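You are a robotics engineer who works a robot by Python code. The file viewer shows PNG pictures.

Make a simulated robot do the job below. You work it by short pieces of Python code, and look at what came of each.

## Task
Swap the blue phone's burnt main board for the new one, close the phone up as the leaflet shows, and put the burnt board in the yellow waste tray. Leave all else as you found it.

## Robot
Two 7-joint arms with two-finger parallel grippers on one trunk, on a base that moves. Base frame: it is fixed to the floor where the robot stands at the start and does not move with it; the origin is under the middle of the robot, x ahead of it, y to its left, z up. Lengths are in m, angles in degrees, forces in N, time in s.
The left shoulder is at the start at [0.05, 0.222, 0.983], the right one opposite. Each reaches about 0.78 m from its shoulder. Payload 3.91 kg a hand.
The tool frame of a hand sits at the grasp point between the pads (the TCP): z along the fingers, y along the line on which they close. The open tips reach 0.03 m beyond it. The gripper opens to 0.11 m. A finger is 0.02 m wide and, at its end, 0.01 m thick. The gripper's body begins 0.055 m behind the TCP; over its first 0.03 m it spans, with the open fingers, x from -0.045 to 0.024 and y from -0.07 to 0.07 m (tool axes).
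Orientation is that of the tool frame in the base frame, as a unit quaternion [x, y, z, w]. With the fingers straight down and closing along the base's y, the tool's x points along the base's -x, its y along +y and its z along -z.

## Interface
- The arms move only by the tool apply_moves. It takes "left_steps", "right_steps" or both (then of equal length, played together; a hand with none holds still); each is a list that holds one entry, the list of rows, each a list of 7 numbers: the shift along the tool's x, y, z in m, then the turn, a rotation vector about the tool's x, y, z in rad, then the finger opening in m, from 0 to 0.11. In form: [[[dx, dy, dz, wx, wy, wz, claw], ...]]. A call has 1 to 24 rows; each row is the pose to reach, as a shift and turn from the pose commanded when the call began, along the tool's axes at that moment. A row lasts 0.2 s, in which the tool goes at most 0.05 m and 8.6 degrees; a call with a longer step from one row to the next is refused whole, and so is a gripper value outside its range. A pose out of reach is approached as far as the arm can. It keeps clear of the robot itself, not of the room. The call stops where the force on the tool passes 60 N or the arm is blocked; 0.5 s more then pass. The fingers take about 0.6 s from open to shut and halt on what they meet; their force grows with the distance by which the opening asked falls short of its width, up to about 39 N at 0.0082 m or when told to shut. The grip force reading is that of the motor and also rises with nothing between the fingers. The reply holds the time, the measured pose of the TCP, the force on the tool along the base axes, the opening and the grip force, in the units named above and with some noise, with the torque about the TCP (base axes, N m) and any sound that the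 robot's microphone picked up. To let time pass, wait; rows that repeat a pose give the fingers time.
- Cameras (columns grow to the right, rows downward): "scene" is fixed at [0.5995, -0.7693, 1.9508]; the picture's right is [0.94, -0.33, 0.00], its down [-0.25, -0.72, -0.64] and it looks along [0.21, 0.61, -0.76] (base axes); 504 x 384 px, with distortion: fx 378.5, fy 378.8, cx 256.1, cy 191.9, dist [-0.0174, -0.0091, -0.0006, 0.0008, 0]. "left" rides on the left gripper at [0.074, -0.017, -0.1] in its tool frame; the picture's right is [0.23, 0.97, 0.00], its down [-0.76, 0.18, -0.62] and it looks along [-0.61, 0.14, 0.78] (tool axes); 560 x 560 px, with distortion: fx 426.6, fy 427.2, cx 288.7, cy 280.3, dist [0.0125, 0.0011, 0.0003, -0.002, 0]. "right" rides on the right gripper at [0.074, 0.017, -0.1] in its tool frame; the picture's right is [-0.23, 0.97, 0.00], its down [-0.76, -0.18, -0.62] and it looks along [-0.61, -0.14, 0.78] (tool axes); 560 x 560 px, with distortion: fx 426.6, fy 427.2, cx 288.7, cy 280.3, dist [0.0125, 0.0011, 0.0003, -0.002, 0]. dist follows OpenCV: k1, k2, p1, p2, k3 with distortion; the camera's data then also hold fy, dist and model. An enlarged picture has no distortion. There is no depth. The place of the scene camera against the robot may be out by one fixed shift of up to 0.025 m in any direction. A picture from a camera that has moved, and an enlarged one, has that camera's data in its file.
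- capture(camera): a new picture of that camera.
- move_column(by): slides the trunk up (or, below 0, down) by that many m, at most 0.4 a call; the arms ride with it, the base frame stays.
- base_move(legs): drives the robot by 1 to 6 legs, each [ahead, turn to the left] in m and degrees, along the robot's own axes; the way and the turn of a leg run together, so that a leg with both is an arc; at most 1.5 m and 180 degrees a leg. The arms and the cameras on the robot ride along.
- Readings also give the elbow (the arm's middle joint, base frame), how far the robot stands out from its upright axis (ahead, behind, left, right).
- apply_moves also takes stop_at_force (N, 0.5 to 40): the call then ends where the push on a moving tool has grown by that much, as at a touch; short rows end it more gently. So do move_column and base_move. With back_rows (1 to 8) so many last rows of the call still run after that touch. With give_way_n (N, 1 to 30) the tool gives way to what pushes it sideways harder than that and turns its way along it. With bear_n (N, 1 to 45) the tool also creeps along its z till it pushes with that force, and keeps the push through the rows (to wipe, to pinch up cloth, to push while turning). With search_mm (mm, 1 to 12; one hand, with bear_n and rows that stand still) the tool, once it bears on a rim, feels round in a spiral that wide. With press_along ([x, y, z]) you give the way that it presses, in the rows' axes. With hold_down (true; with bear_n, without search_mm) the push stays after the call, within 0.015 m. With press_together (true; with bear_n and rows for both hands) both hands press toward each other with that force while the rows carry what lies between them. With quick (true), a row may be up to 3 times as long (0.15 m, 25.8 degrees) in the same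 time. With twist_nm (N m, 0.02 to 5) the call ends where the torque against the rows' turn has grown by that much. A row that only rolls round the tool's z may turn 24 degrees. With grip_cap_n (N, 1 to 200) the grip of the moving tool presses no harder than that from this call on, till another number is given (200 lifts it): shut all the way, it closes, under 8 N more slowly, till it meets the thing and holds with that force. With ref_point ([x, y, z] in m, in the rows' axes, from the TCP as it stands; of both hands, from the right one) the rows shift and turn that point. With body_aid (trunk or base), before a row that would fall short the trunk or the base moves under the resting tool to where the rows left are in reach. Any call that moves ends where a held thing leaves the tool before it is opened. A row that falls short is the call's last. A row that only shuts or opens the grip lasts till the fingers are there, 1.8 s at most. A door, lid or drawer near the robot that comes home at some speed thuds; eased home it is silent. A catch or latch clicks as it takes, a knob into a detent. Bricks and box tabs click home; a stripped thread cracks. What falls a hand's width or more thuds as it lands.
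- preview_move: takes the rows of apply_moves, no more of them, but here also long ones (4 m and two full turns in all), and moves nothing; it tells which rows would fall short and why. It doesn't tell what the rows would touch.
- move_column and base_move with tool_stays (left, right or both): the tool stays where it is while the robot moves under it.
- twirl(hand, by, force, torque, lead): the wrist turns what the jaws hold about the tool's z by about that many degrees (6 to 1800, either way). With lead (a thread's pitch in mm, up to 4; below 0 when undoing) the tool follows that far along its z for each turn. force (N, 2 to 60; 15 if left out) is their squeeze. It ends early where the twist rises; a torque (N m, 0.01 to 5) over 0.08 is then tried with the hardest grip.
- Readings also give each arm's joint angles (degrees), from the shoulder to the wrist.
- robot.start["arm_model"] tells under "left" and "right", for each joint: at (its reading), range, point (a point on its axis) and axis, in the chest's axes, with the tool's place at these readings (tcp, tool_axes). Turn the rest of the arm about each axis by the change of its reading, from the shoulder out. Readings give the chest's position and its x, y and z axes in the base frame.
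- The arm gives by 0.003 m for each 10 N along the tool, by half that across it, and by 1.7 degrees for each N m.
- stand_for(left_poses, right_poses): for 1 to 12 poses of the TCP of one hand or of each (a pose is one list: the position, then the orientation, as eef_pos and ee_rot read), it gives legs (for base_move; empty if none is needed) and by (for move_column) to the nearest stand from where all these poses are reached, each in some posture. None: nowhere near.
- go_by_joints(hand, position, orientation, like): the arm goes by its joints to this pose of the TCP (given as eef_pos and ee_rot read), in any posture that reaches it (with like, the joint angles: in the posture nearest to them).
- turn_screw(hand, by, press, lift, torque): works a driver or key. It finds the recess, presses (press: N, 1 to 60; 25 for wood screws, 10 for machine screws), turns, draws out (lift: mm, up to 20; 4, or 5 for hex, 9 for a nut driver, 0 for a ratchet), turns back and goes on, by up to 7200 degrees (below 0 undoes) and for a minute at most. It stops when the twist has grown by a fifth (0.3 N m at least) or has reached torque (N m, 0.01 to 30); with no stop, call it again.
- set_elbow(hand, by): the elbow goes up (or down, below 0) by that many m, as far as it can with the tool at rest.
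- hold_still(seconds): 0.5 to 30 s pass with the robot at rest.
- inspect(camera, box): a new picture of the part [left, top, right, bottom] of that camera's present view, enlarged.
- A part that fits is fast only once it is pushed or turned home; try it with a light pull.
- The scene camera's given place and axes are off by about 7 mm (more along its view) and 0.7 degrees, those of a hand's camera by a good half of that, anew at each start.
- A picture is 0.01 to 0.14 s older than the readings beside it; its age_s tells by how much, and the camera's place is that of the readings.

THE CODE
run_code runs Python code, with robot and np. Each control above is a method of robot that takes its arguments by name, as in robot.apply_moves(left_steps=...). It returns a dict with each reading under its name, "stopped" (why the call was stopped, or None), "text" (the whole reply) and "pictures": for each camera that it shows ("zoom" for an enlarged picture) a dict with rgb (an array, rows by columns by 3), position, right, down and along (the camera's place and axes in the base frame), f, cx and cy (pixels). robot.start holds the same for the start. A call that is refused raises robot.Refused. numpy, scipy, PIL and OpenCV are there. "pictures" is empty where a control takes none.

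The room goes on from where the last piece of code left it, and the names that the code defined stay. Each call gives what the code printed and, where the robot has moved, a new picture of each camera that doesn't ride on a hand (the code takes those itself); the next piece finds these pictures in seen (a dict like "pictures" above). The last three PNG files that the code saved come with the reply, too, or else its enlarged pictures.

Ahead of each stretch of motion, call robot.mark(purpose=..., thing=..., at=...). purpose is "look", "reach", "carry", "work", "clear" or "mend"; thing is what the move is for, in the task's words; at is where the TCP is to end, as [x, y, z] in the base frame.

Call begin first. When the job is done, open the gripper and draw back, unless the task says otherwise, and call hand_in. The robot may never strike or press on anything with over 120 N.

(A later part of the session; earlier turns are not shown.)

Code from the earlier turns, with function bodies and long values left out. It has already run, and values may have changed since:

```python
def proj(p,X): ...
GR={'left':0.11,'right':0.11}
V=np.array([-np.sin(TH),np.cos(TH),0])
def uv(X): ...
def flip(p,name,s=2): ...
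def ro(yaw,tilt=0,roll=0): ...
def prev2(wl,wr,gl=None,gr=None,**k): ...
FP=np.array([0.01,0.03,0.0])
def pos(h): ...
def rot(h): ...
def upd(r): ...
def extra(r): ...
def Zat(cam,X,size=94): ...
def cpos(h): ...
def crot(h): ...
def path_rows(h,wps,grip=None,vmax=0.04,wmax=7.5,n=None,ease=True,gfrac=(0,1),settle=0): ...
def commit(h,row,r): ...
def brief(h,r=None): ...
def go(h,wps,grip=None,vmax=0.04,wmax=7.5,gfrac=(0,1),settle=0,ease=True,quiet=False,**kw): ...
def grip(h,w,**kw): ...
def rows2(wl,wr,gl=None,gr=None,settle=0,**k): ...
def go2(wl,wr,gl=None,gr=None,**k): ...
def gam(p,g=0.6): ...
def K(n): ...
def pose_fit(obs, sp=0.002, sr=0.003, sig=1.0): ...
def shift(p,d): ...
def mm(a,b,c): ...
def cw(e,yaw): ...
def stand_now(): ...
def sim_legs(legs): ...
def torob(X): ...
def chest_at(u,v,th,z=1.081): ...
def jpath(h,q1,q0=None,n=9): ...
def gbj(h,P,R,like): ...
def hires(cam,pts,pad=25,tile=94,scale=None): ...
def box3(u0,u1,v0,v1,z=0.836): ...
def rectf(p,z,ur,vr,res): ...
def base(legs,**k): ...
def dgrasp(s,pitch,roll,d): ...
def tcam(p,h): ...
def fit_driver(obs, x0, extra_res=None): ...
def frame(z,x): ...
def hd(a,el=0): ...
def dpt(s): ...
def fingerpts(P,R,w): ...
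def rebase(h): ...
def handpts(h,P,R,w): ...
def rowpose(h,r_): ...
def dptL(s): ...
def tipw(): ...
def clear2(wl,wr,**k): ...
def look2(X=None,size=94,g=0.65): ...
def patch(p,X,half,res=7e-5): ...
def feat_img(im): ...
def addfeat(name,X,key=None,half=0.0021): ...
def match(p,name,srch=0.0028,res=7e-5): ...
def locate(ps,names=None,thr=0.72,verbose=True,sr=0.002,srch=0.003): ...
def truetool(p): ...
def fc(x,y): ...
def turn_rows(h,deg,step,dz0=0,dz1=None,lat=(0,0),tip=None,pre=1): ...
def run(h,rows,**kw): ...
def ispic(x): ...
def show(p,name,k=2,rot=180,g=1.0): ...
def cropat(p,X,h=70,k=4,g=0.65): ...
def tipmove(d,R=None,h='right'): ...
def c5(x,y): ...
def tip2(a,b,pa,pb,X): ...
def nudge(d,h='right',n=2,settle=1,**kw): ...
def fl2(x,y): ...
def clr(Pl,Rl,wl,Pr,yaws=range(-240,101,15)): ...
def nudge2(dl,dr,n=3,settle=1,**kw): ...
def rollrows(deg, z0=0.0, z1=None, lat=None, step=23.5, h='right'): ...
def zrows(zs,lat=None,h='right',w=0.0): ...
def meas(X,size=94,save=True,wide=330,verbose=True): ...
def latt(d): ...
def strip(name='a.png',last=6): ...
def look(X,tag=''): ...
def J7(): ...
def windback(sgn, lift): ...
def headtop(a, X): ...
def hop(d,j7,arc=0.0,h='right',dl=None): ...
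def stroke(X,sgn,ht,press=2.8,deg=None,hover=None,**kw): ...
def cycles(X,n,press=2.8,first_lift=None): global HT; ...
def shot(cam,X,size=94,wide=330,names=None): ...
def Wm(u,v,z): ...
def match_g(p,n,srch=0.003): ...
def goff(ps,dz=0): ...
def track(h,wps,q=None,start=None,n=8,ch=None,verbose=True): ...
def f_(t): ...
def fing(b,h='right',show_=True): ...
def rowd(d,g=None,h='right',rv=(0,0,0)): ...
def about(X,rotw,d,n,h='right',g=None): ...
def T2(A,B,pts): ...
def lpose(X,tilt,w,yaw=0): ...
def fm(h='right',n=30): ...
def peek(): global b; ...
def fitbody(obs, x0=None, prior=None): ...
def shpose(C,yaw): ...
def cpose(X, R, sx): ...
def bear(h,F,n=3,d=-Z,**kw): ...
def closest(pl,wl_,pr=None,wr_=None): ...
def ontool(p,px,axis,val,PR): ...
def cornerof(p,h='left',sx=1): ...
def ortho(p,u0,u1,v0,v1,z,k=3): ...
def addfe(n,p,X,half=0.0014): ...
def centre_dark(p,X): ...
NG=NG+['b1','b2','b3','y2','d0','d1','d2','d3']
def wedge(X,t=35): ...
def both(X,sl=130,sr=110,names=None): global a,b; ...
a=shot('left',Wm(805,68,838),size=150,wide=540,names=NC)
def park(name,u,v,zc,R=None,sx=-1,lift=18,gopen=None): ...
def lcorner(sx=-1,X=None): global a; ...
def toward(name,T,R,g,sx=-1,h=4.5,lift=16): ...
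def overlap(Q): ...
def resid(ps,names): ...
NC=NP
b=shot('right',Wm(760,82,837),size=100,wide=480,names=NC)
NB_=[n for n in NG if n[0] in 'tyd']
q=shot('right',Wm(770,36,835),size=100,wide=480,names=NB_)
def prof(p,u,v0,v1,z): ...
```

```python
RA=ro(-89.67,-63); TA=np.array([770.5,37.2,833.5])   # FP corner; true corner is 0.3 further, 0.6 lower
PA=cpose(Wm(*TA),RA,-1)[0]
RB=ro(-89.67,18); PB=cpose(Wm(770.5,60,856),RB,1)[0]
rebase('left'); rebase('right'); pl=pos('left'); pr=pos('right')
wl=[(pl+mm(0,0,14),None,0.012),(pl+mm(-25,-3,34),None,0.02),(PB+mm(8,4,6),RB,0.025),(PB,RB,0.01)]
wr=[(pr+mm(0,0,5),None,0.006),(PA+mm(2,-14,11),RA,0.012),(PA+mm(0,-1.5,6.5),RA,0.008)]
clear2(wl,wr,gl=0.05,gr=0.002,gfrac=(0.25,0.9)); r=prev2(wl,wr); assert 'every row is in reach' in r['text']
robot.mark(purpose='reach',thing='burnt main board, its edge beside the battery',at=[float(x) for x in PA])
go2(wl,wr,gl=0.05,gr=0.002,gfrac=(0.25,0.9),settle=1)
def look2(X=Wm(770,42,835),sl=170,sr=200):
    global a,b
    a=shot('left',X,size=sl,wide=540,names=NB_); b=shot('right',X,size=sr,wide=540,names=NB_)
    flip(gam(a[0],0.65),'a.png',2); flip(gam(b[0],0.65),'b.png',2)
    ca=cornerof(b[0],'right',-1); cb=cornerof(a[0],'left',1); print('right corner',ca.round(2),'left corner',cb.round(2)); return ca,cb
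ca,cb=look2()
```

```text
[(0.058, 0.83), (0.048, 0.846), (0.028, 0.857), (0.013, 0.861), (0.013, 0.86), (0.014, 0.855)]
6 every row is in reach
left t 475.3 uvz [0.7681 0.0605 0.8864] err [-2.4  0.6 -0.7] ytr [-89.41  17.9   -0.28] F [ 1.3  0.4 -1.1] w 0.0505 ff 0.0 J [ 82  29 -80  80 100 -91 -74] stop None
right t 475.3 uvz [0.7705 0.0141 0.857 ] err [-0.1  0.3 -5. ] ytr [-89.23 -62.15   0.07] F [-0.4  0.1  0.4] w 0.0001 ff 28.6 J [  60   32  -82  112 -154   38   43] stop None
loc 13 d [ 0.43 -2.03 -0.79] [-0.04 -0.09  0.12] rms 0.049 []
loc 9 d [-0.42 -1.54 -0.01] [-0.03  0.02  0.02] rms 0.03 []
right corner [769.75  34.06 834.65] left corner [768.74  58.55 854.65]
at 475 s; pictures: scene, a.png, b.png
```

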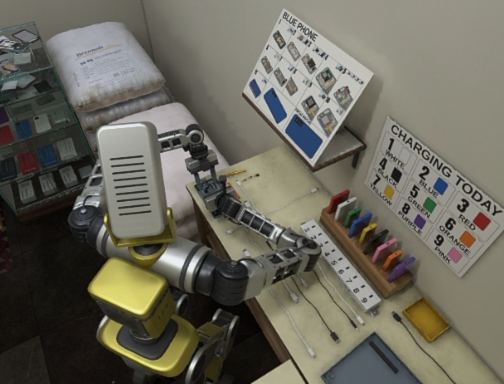

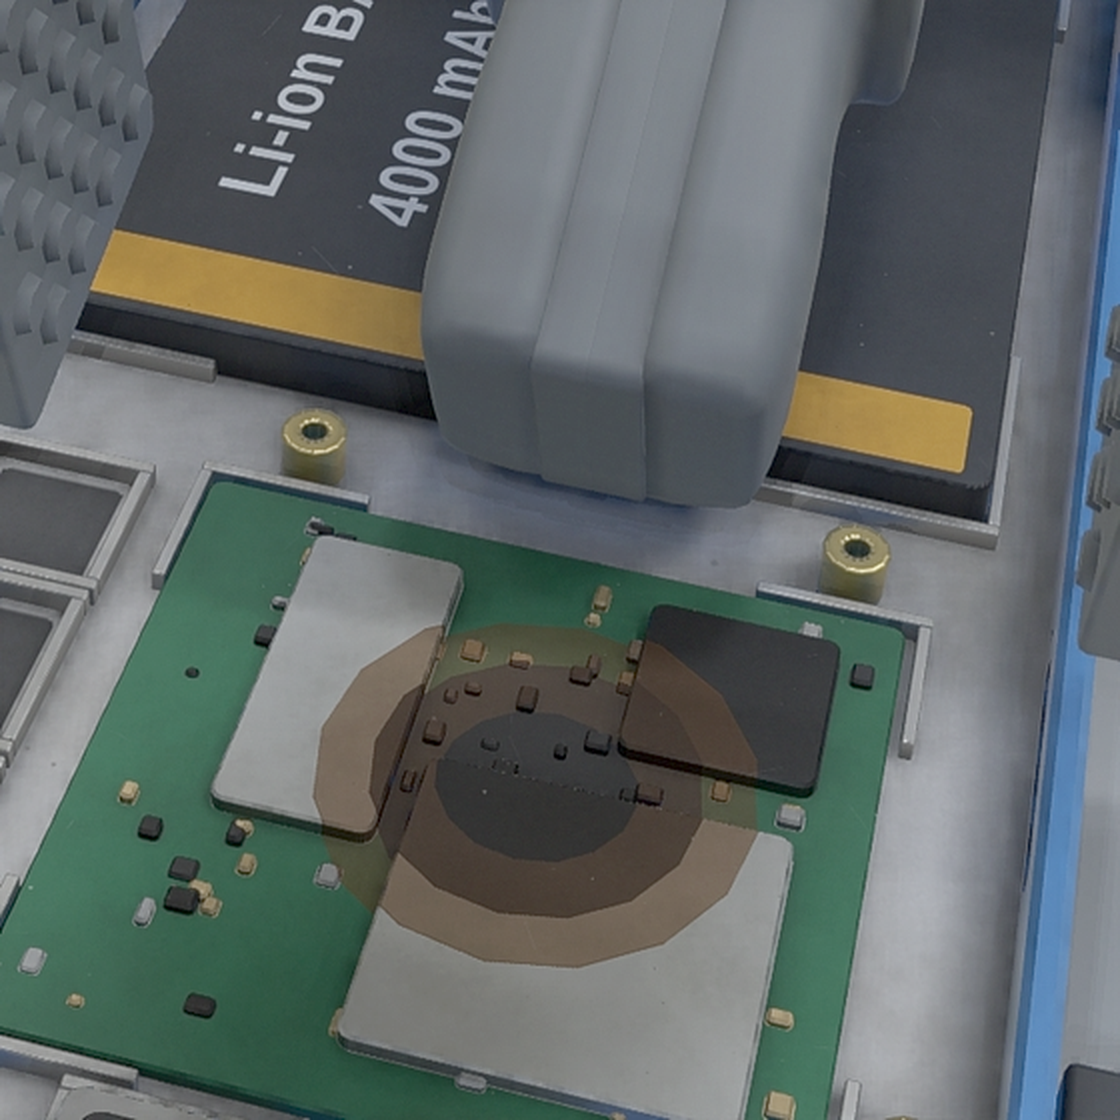

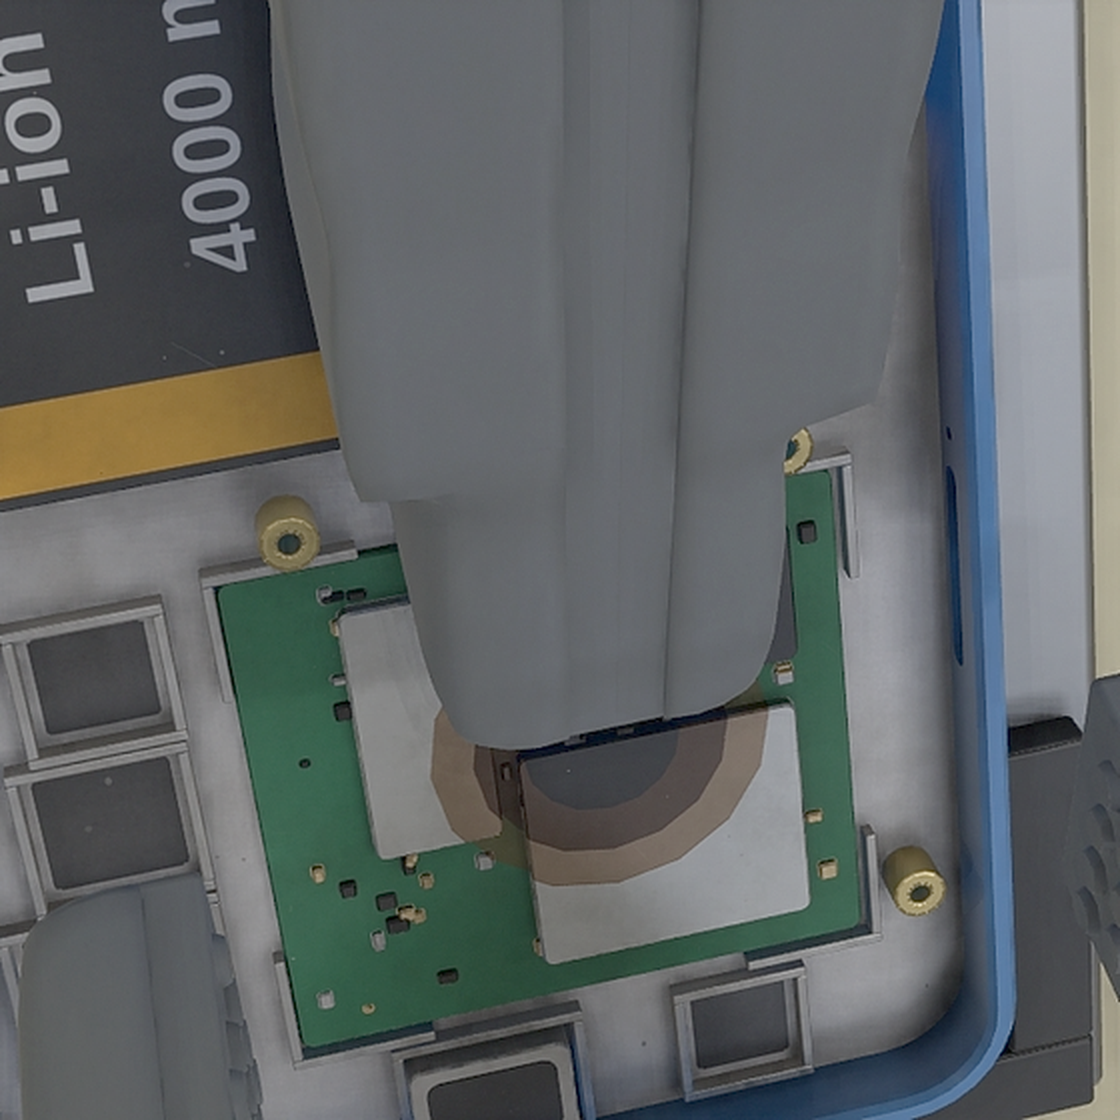

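```python
rebase('right'); GR['right']=0.0
nudge(mm(0.5,3.3,-1.4),'right',n=4,settle=1,stop_at_force=2)
ca,cb=look2()
```

```text
right t 476.7 uvz [0.7717 0.0169 0.8556] err [ 0.6 -0.5  0. ] ytr [-89.26 -62.31   0.13] F [0.4 0.5 0.4] w 0.0001 ff 28.3 J [  60   31  -82  111 -154   37   43] stop None
  M [-0.02, 0.0, -0.02]
loc 11 d [ 0.01 -2.03 -0.68] [-0.03 -0.09  0.24] rms 0.05 []
loc 9 d [ 0.08 -1.1  -0.27] [-0.03  0.02  0.02] rms 0.032 []
right corner [771.43  37.39 833.04] left corner [768.92  58.61 854.64]
at 477 s; pictures: scene, a.png, b.png
```

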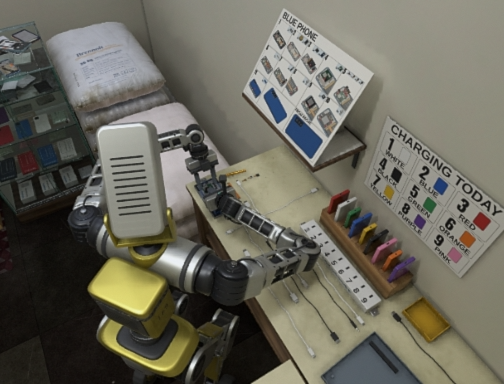

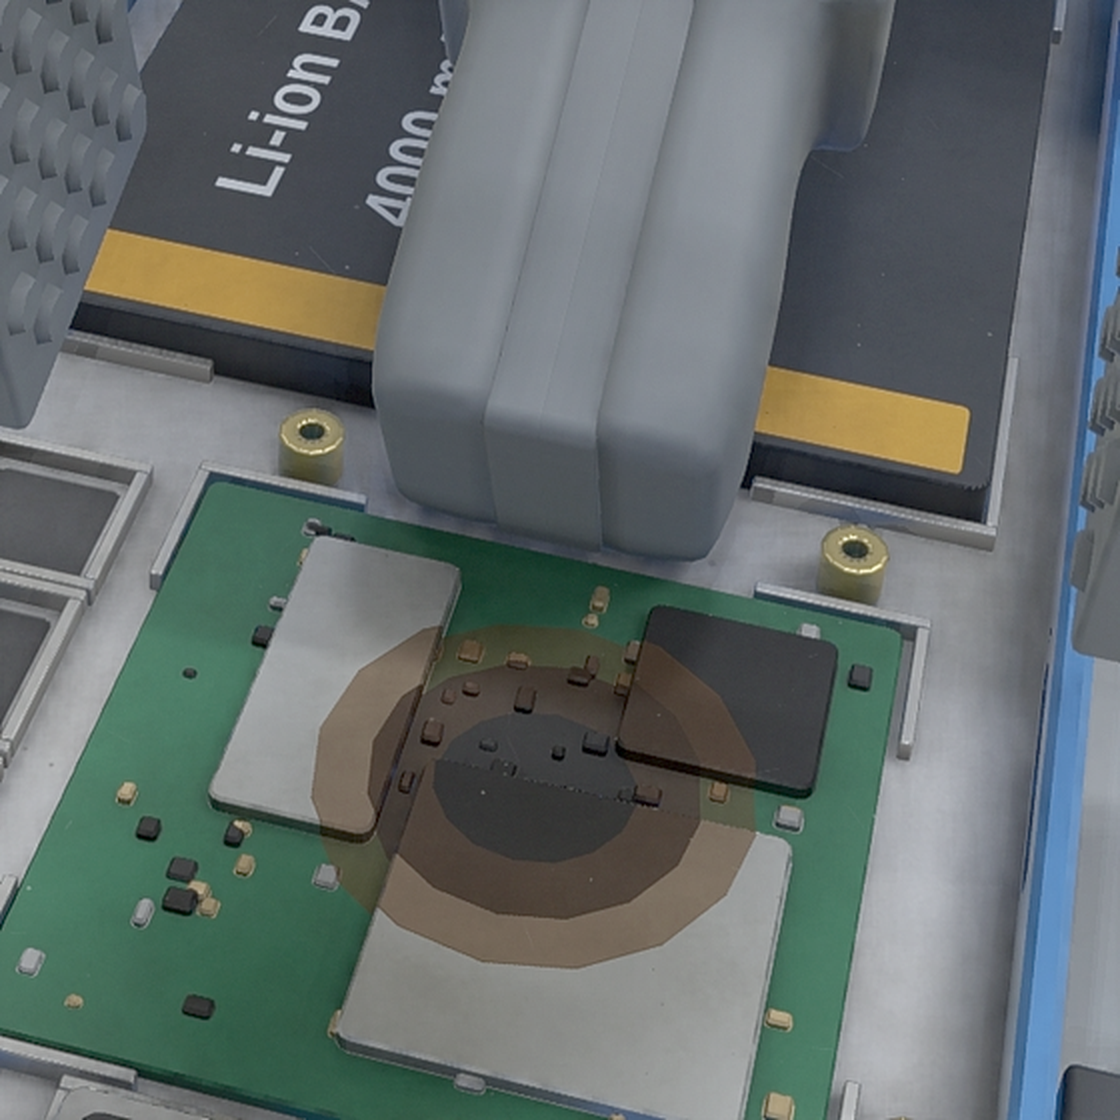

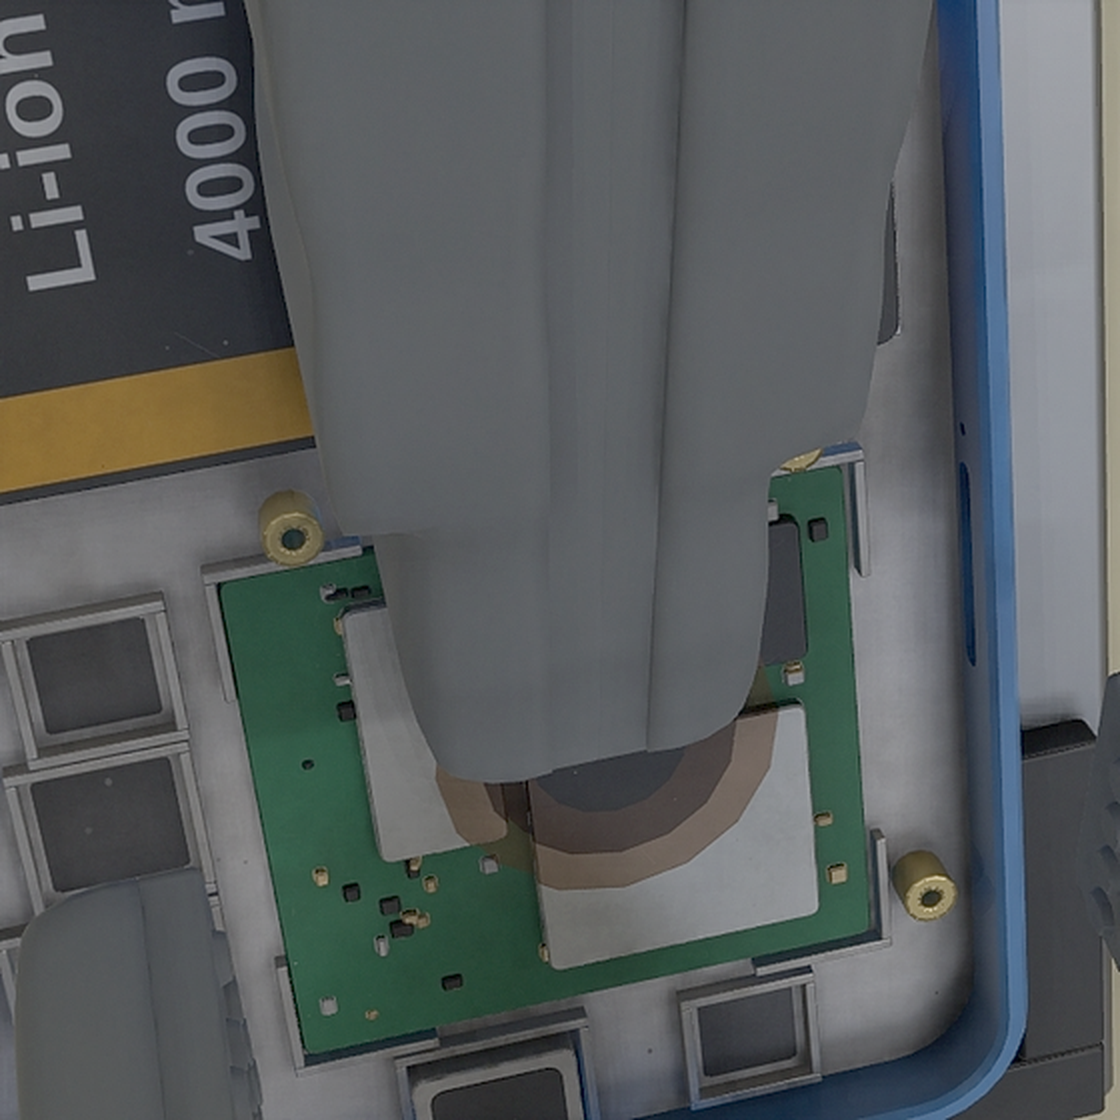

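```python
robot.mark(purpose='work',thing='burnt main board, to loosen and raise its edge',at=[float(x) for x in pos('right')+mm(0,1.5,8)])
bear('right',4,n=4,d=V)
ca,cb=look2(); resid(a,['b2','b3','c0','c1','c2'])
```

```text
right t 477.7 uvz [0.7721 0.0181 0.8549] err [0. 0. 0.] ytr [-89.41 -62.04   0.18] F [ 0.1 -3.6  0.7] w 0.0001 ff 28.0 J [  60   31  -82  111 -153   38   43] stop None
  > left_mean force: [-0.05, 0.0, 0.14]
  > right_mean force: [0.86, -2.37, 0.65]
loc 10 d [ 0.02 -1.95 -0.71] [-0.03 -0.11  0.2 ] rms 0.055 []
loc 9 d [-0.27 -1.47  0.47] [-0.02  0.02  0.06] rms 0.033 []
right corner [771.53  38.16 832.99] left corner [768.97  58.47 854.64]
b2 [[-0.0, -0.58], [-0.16, -0.36]]; b3 [[0.05, -0.61], [-0.2, -0.32]]; c0 [[0.55, -0.16], [0.26, -0.15]]; c1 [[-0.04, -0.23]]; c2 [[0.24, -0.15], [0.1, -0.12]];
at 478 s; pictures: scene, a.png, b.png
```

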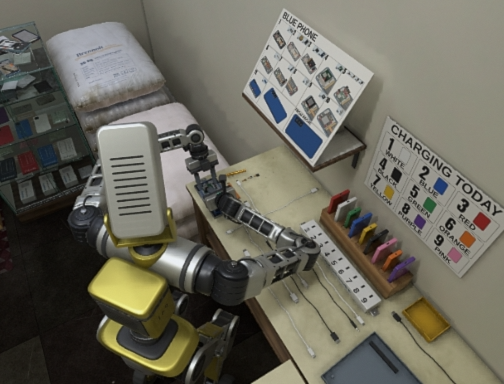

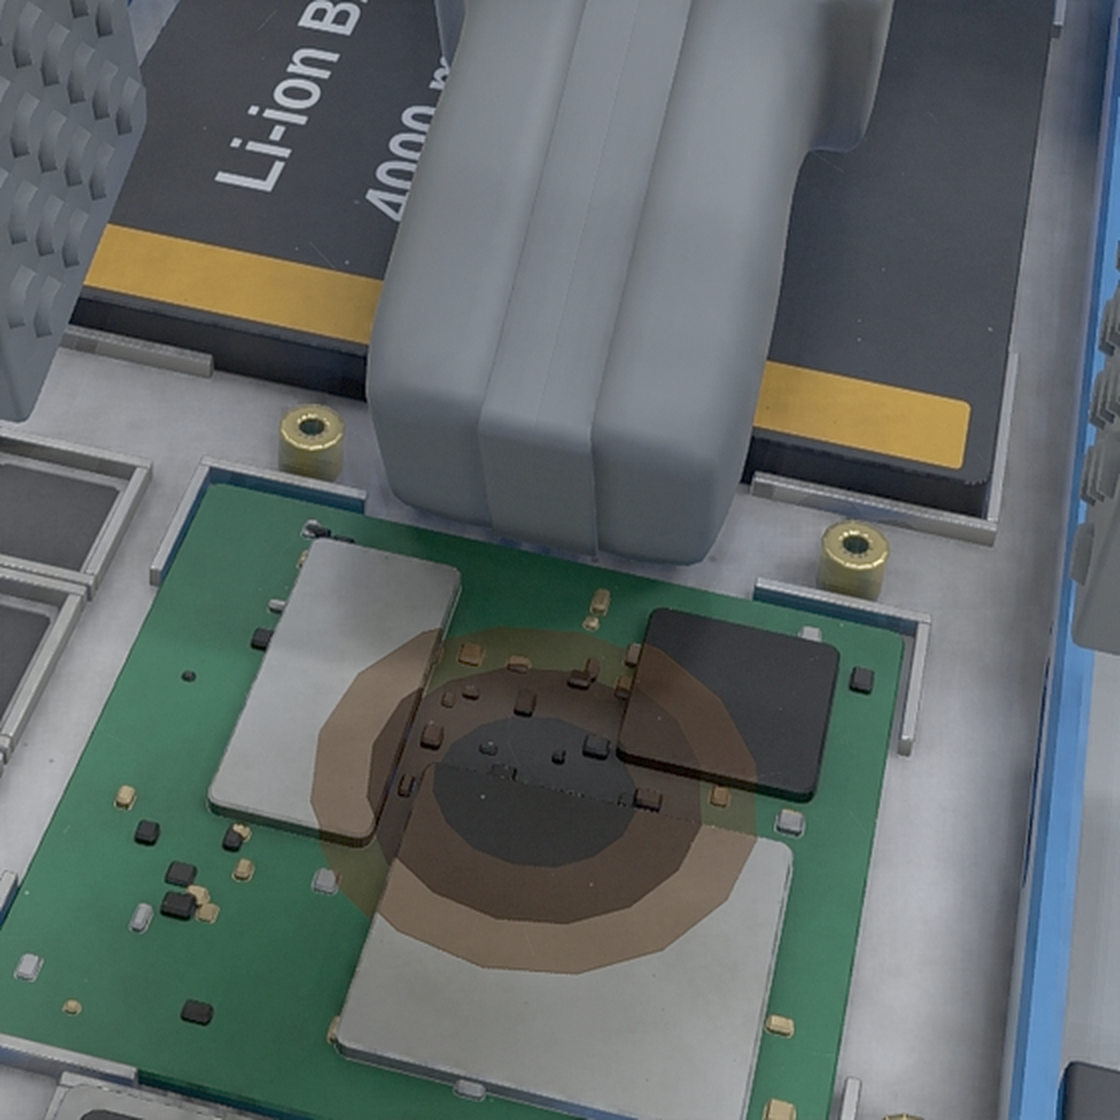

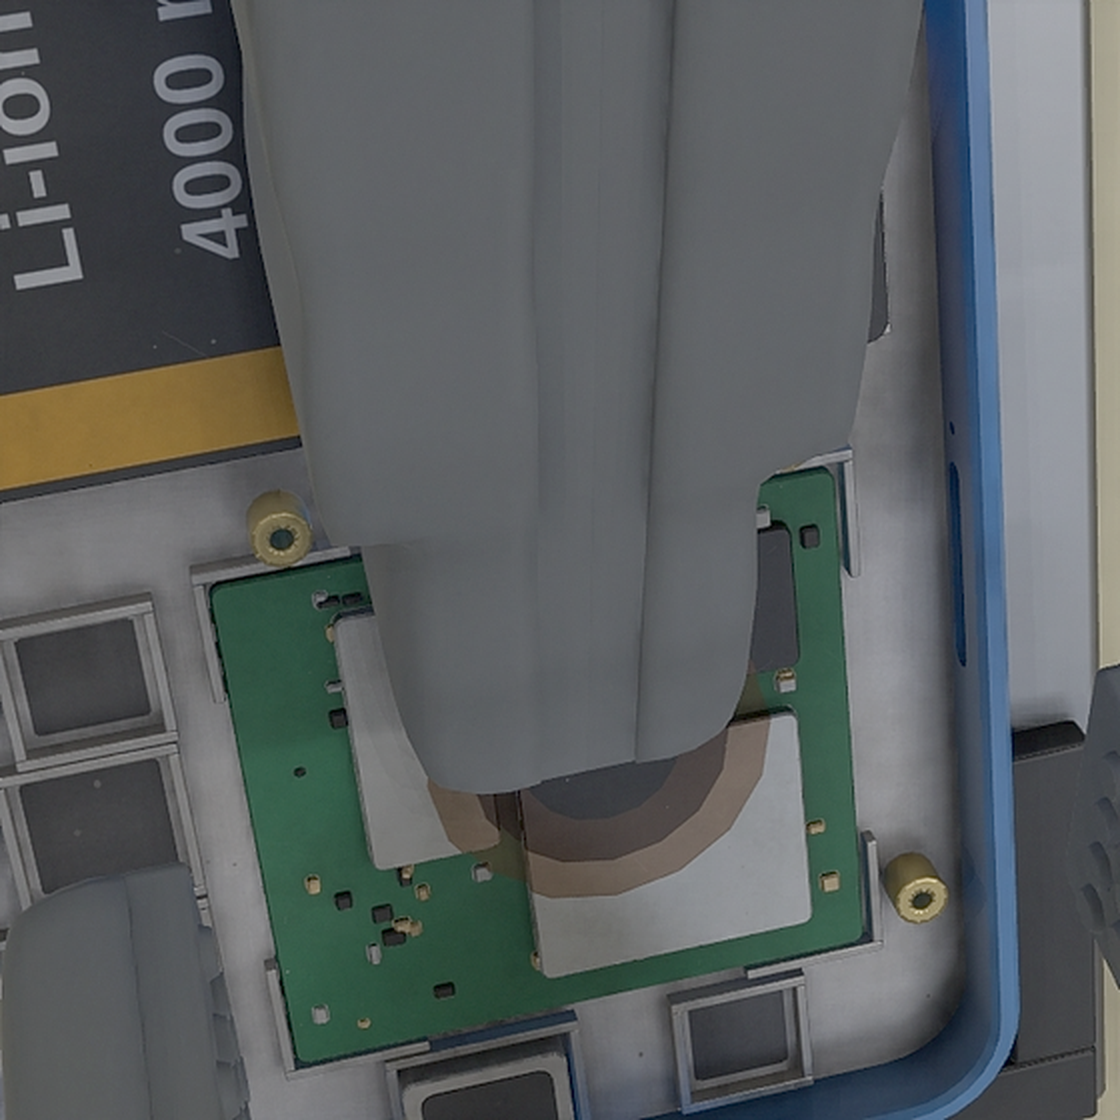

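```python
def bearmove(h,F,d,mv,n,settle=0,rv=None,**kw):
    R=rot(h); pa=[float(x) for x in R.inv().apply(d)]
    rows=[[float(x) for x in np.r_[R.inv().apply(mv*i/n),0,0,0,GR[h]]] for i in range(1,n+1)]
    r=upd(robot.apply_moves(**{h+'_steps':[rows+[rows[-1]]*settle]},bear_n=F,press_along=pa,**kw)); rebase(h); brief(h); extra(r); return r
bearmove('right',4,V,mm(0,0,3.5),4)
ca,cb=look2()
```

```text
right t 478.8 uvz [0.7711 0.0192 0.8576] err [0. 0. 0.] ytr [-89.33 -62.05   0.17] F [-0.3 -3.6  0.8] w 0.0001 ff 28.5 J [  61   31  -82  111 -153   38   43] stop None
loc 9 d [-0.11 -2.01 -0.6 ] [-0.04 -0.09  0.25] rms 0.043 []
loc 10 d [ 0.65 -2.42  0.49] [-0.03  0.    0.02] rms 0.032 []
right corner [771.48  38.31 835.7 ] left corner [768.91  58.61 854.66]
at 479 s; pictures: scene, a.png, b.png
```

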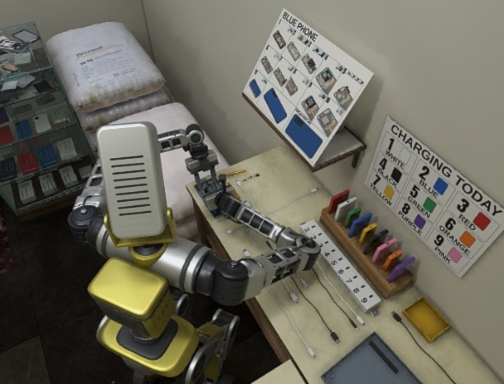

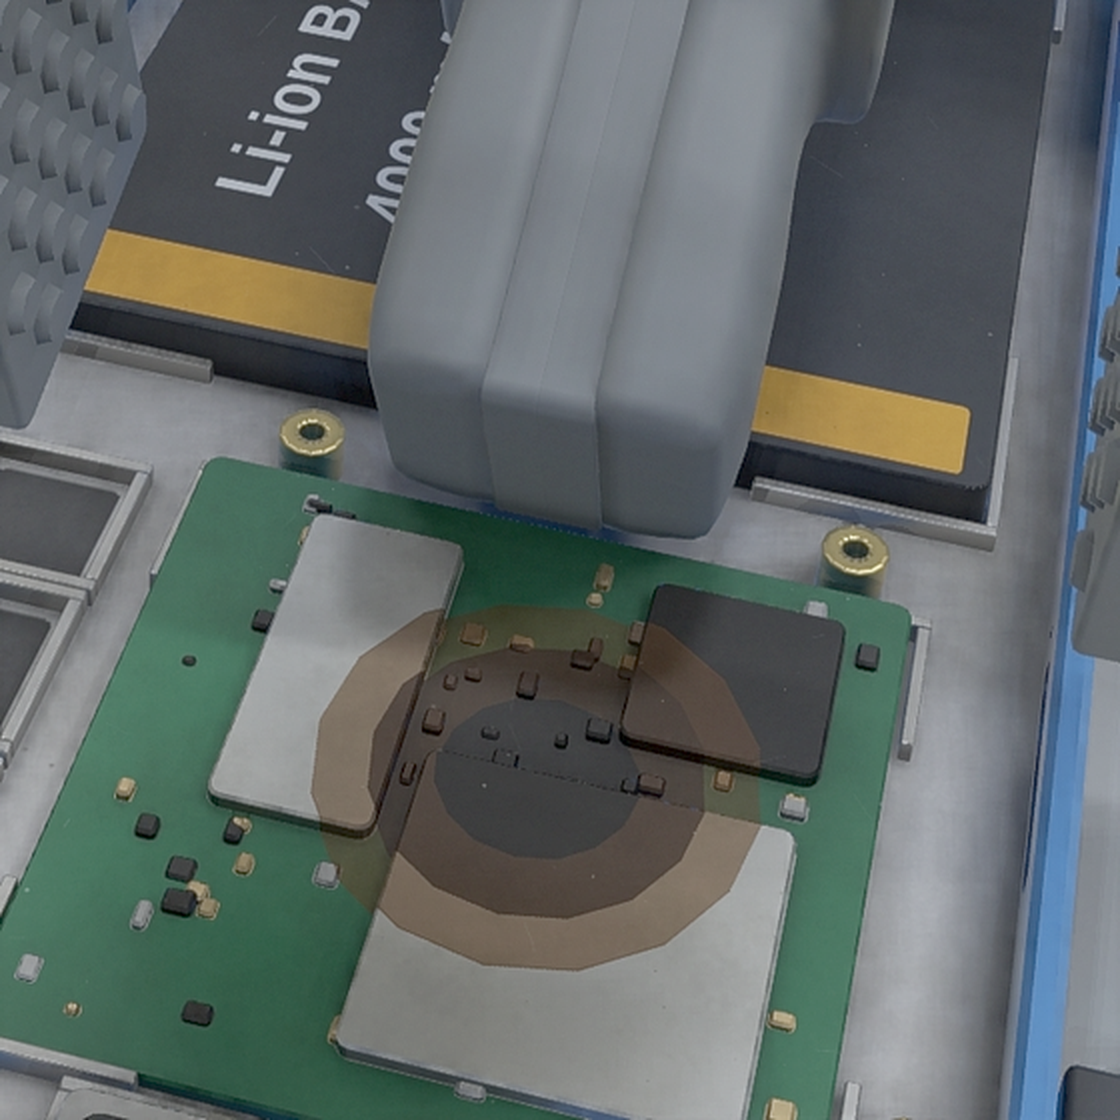

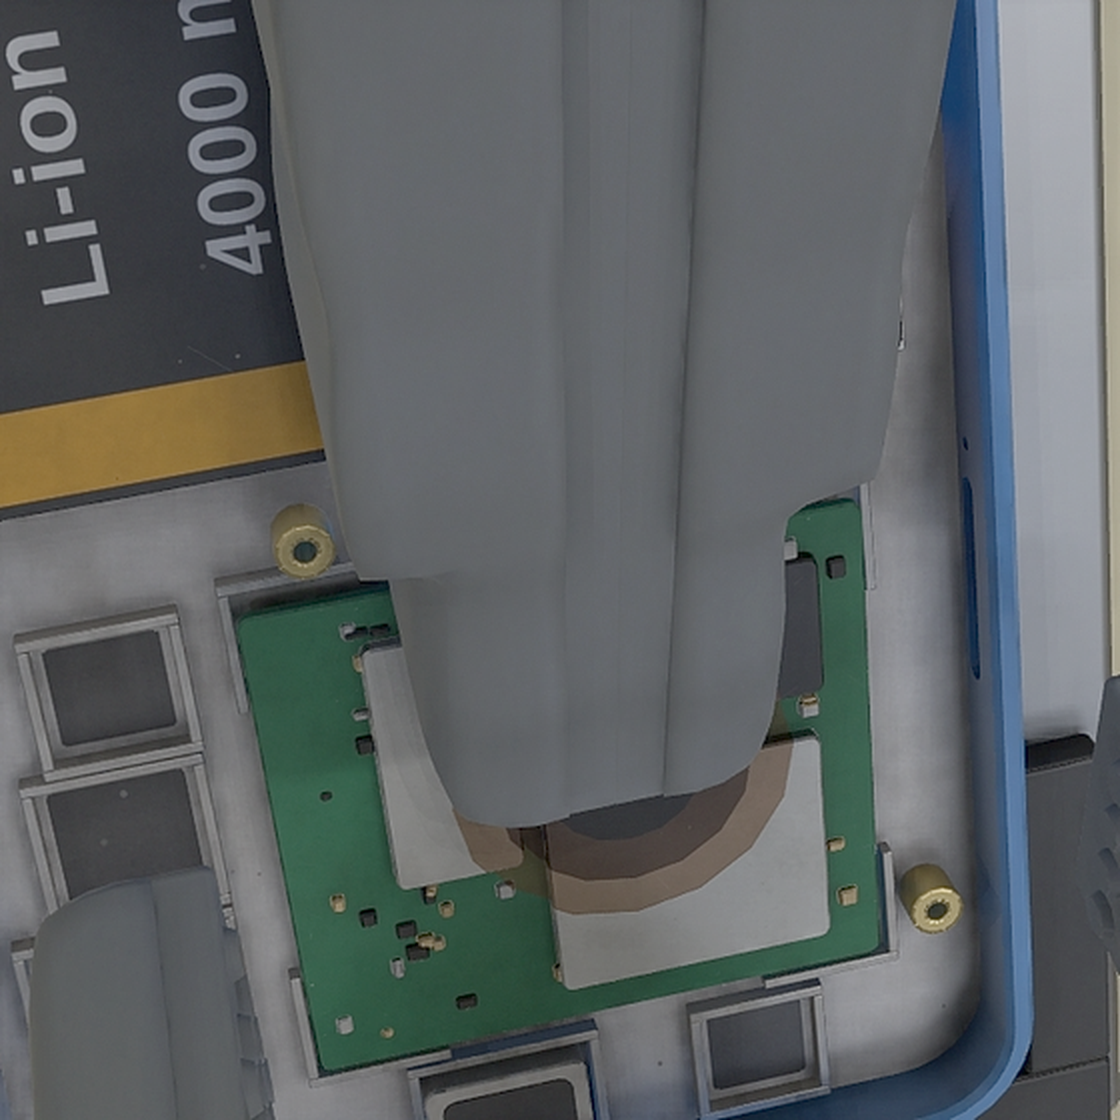

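```python
bearmove('right',3.5,V,mm(0,0.5,7.5),7)
ca,cb=look2(sl=200)
```

```text
right t 480.5 uvz [0.7718 0.0197 0.8667] err [0. 0. 0.] ytr [-89.38 -62.2    0.08] F [ 0.6 -1.7  1.1] w 0.0001 ff 28.4 J [  62   31  -82  112 -152   39   42] stop None
loc 12 d [ 0.56 -1.88 -0.48] [-0.01 -0.02  0.06] rms 0.056 ['t11']
loc 9 d [-0.01 -1.29 -0.61] [-0.03 -0.    0.03] rms 0.035 []
right corner [771.5   39.97 843.75] left corner [769.04  58.67 854.79]
at 481 s; pictures: scene, a.png, b.png
```

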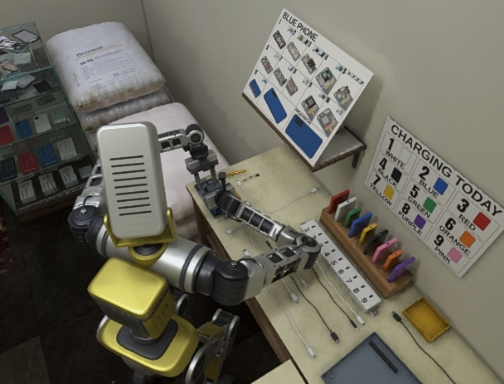

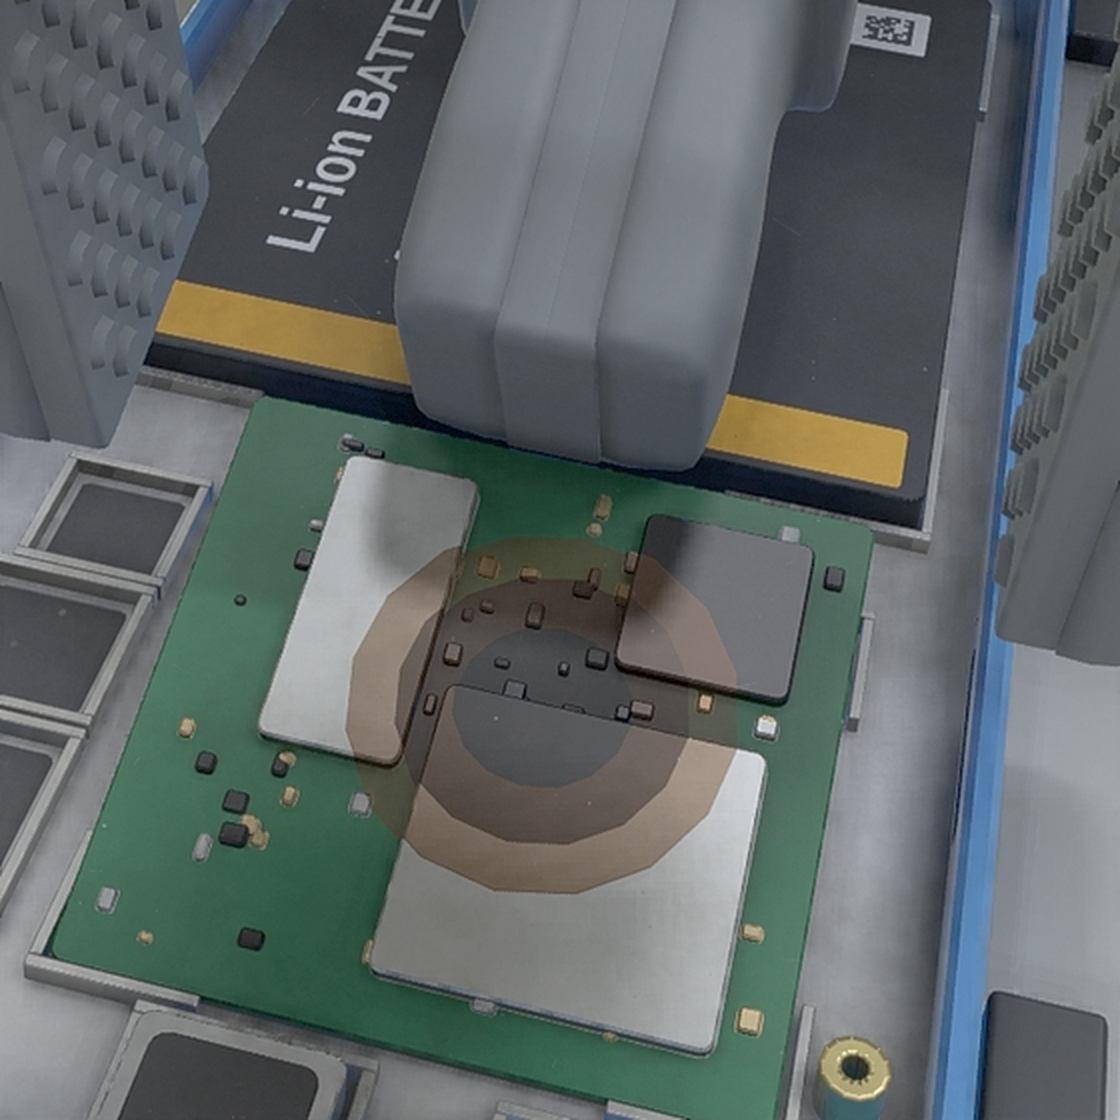

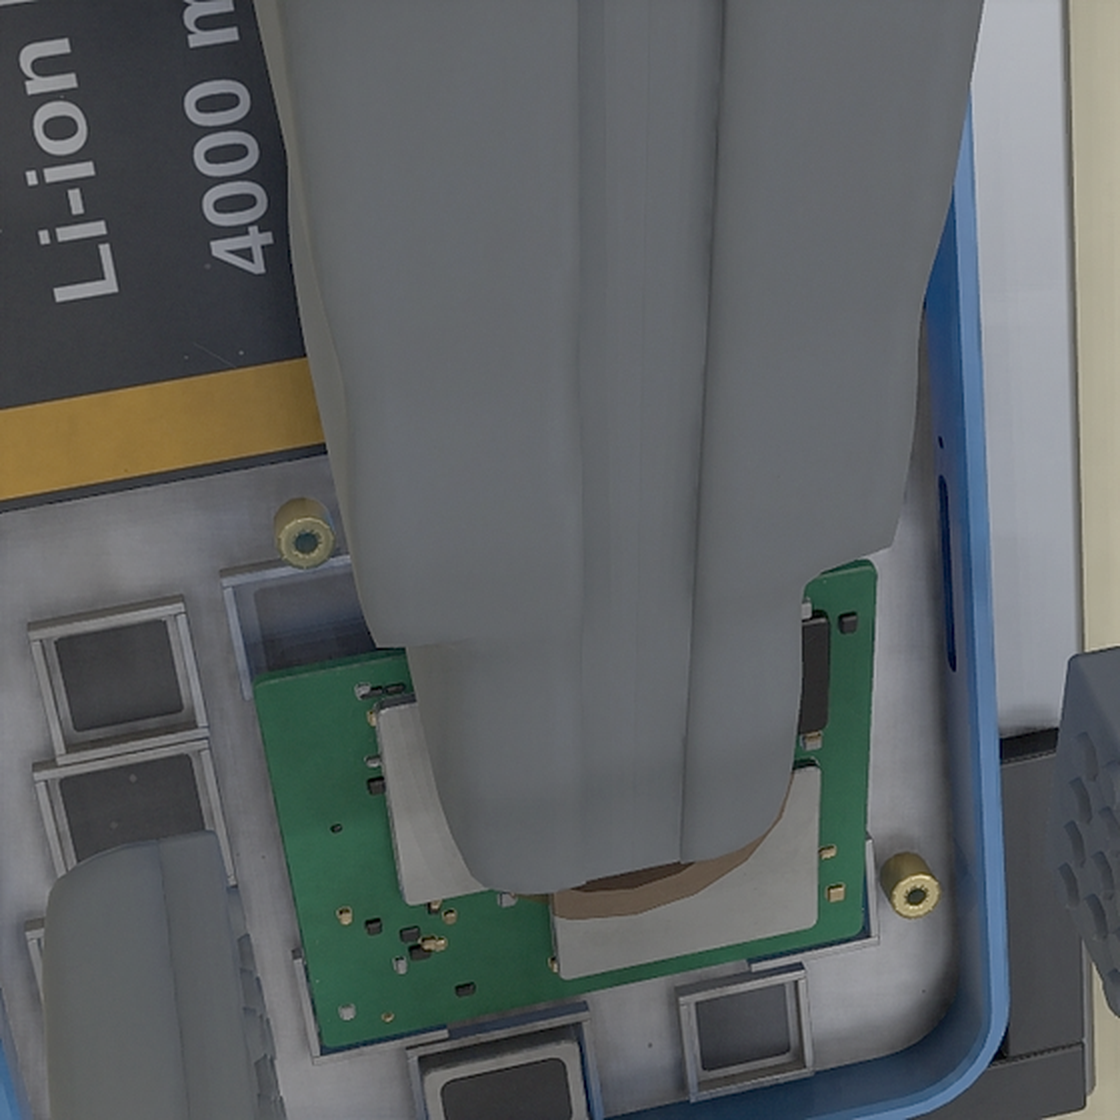

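```python
o=T2(a[0],b[0],{'+-':((257,397),(254,681)),'--':((876,523),(877,567)),'++':((52,958),(325,1048))})
uc=(uv(o['+-'])[0]+uv(o['--'])[0])*500; print(uc)
RB=ro(-89.67,0); TB=np.array([uc,63.0,839.6])
X=pos('left')+rot('left').apply([FP[0],0,FP[1]]); d0=Wm(*cb)-X
rebase('left'); P=cpose(Wm(*TB),RB,1)[0]-d0
closest((P,RB),0.0475,wr_=0.0001)
robot.mark(purpose='reach',thing='burnt main board, by its sides',at=[float(x) for x in P])
go('left',[(P+mm(0,0,13),ro(-89.67,4)),(P+mm(0,0,3.5),RB,0.006)],grip=0.0478,gfrac=(0,0.5)); brief('right')
ca,cb=look2(Wm(770,52,840),sl=240); fing(a[0],'left')
```

```text
+- [791.85  40.67 843.95] 0.1
-- [750.08  40.52 844.53] 0.1
++ [791.47  77.98 833.33] 0.0
770.9662312172496
min 0.0126 L [-10.  24.  14.] R [ 2. 10. 28.]
left t 481.9 uvz [0.7723 0.055  0.8737] err [ 1.9 -0.2  0.6] ytr [-89.74   0.01   0.36] F [0.2 0.4 0.4] w 0.0484 ff 0.1 J [ 86  25 -86  88  86 -91 -64] stop None
right t 481.9 uvz [0.7717 0.0198 0.8668] err [-0.1  0.1  0.1] ytr [-89.37 -62.22   0.09] F [-0.3 -3.2  0.4] w 0.0001 ff 28.2 J [  62   31  -82  112 -152   39   42] stop None
loc 10 d [-0.66 -1.4  -0.48] [-0.07  0.01  0.12] rms 0.048 []
loc 6 d [ 0.03 -1.38 -0.56] [-0.03  0.01  0.04] rms 0.032 []
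right corner [771.44  40.01 843.91] left corner [771.85  63.13 843.76]
pad corners [[796.05, 63.29, 843.9], [796.18, 44.0, 843.93], [747.65, 62.97, 843.62], [747.78, 43.68, 843.64]] mid [771.92  53.49 843.77]
at 482 s; pictures: scene, a.png, b.png
```

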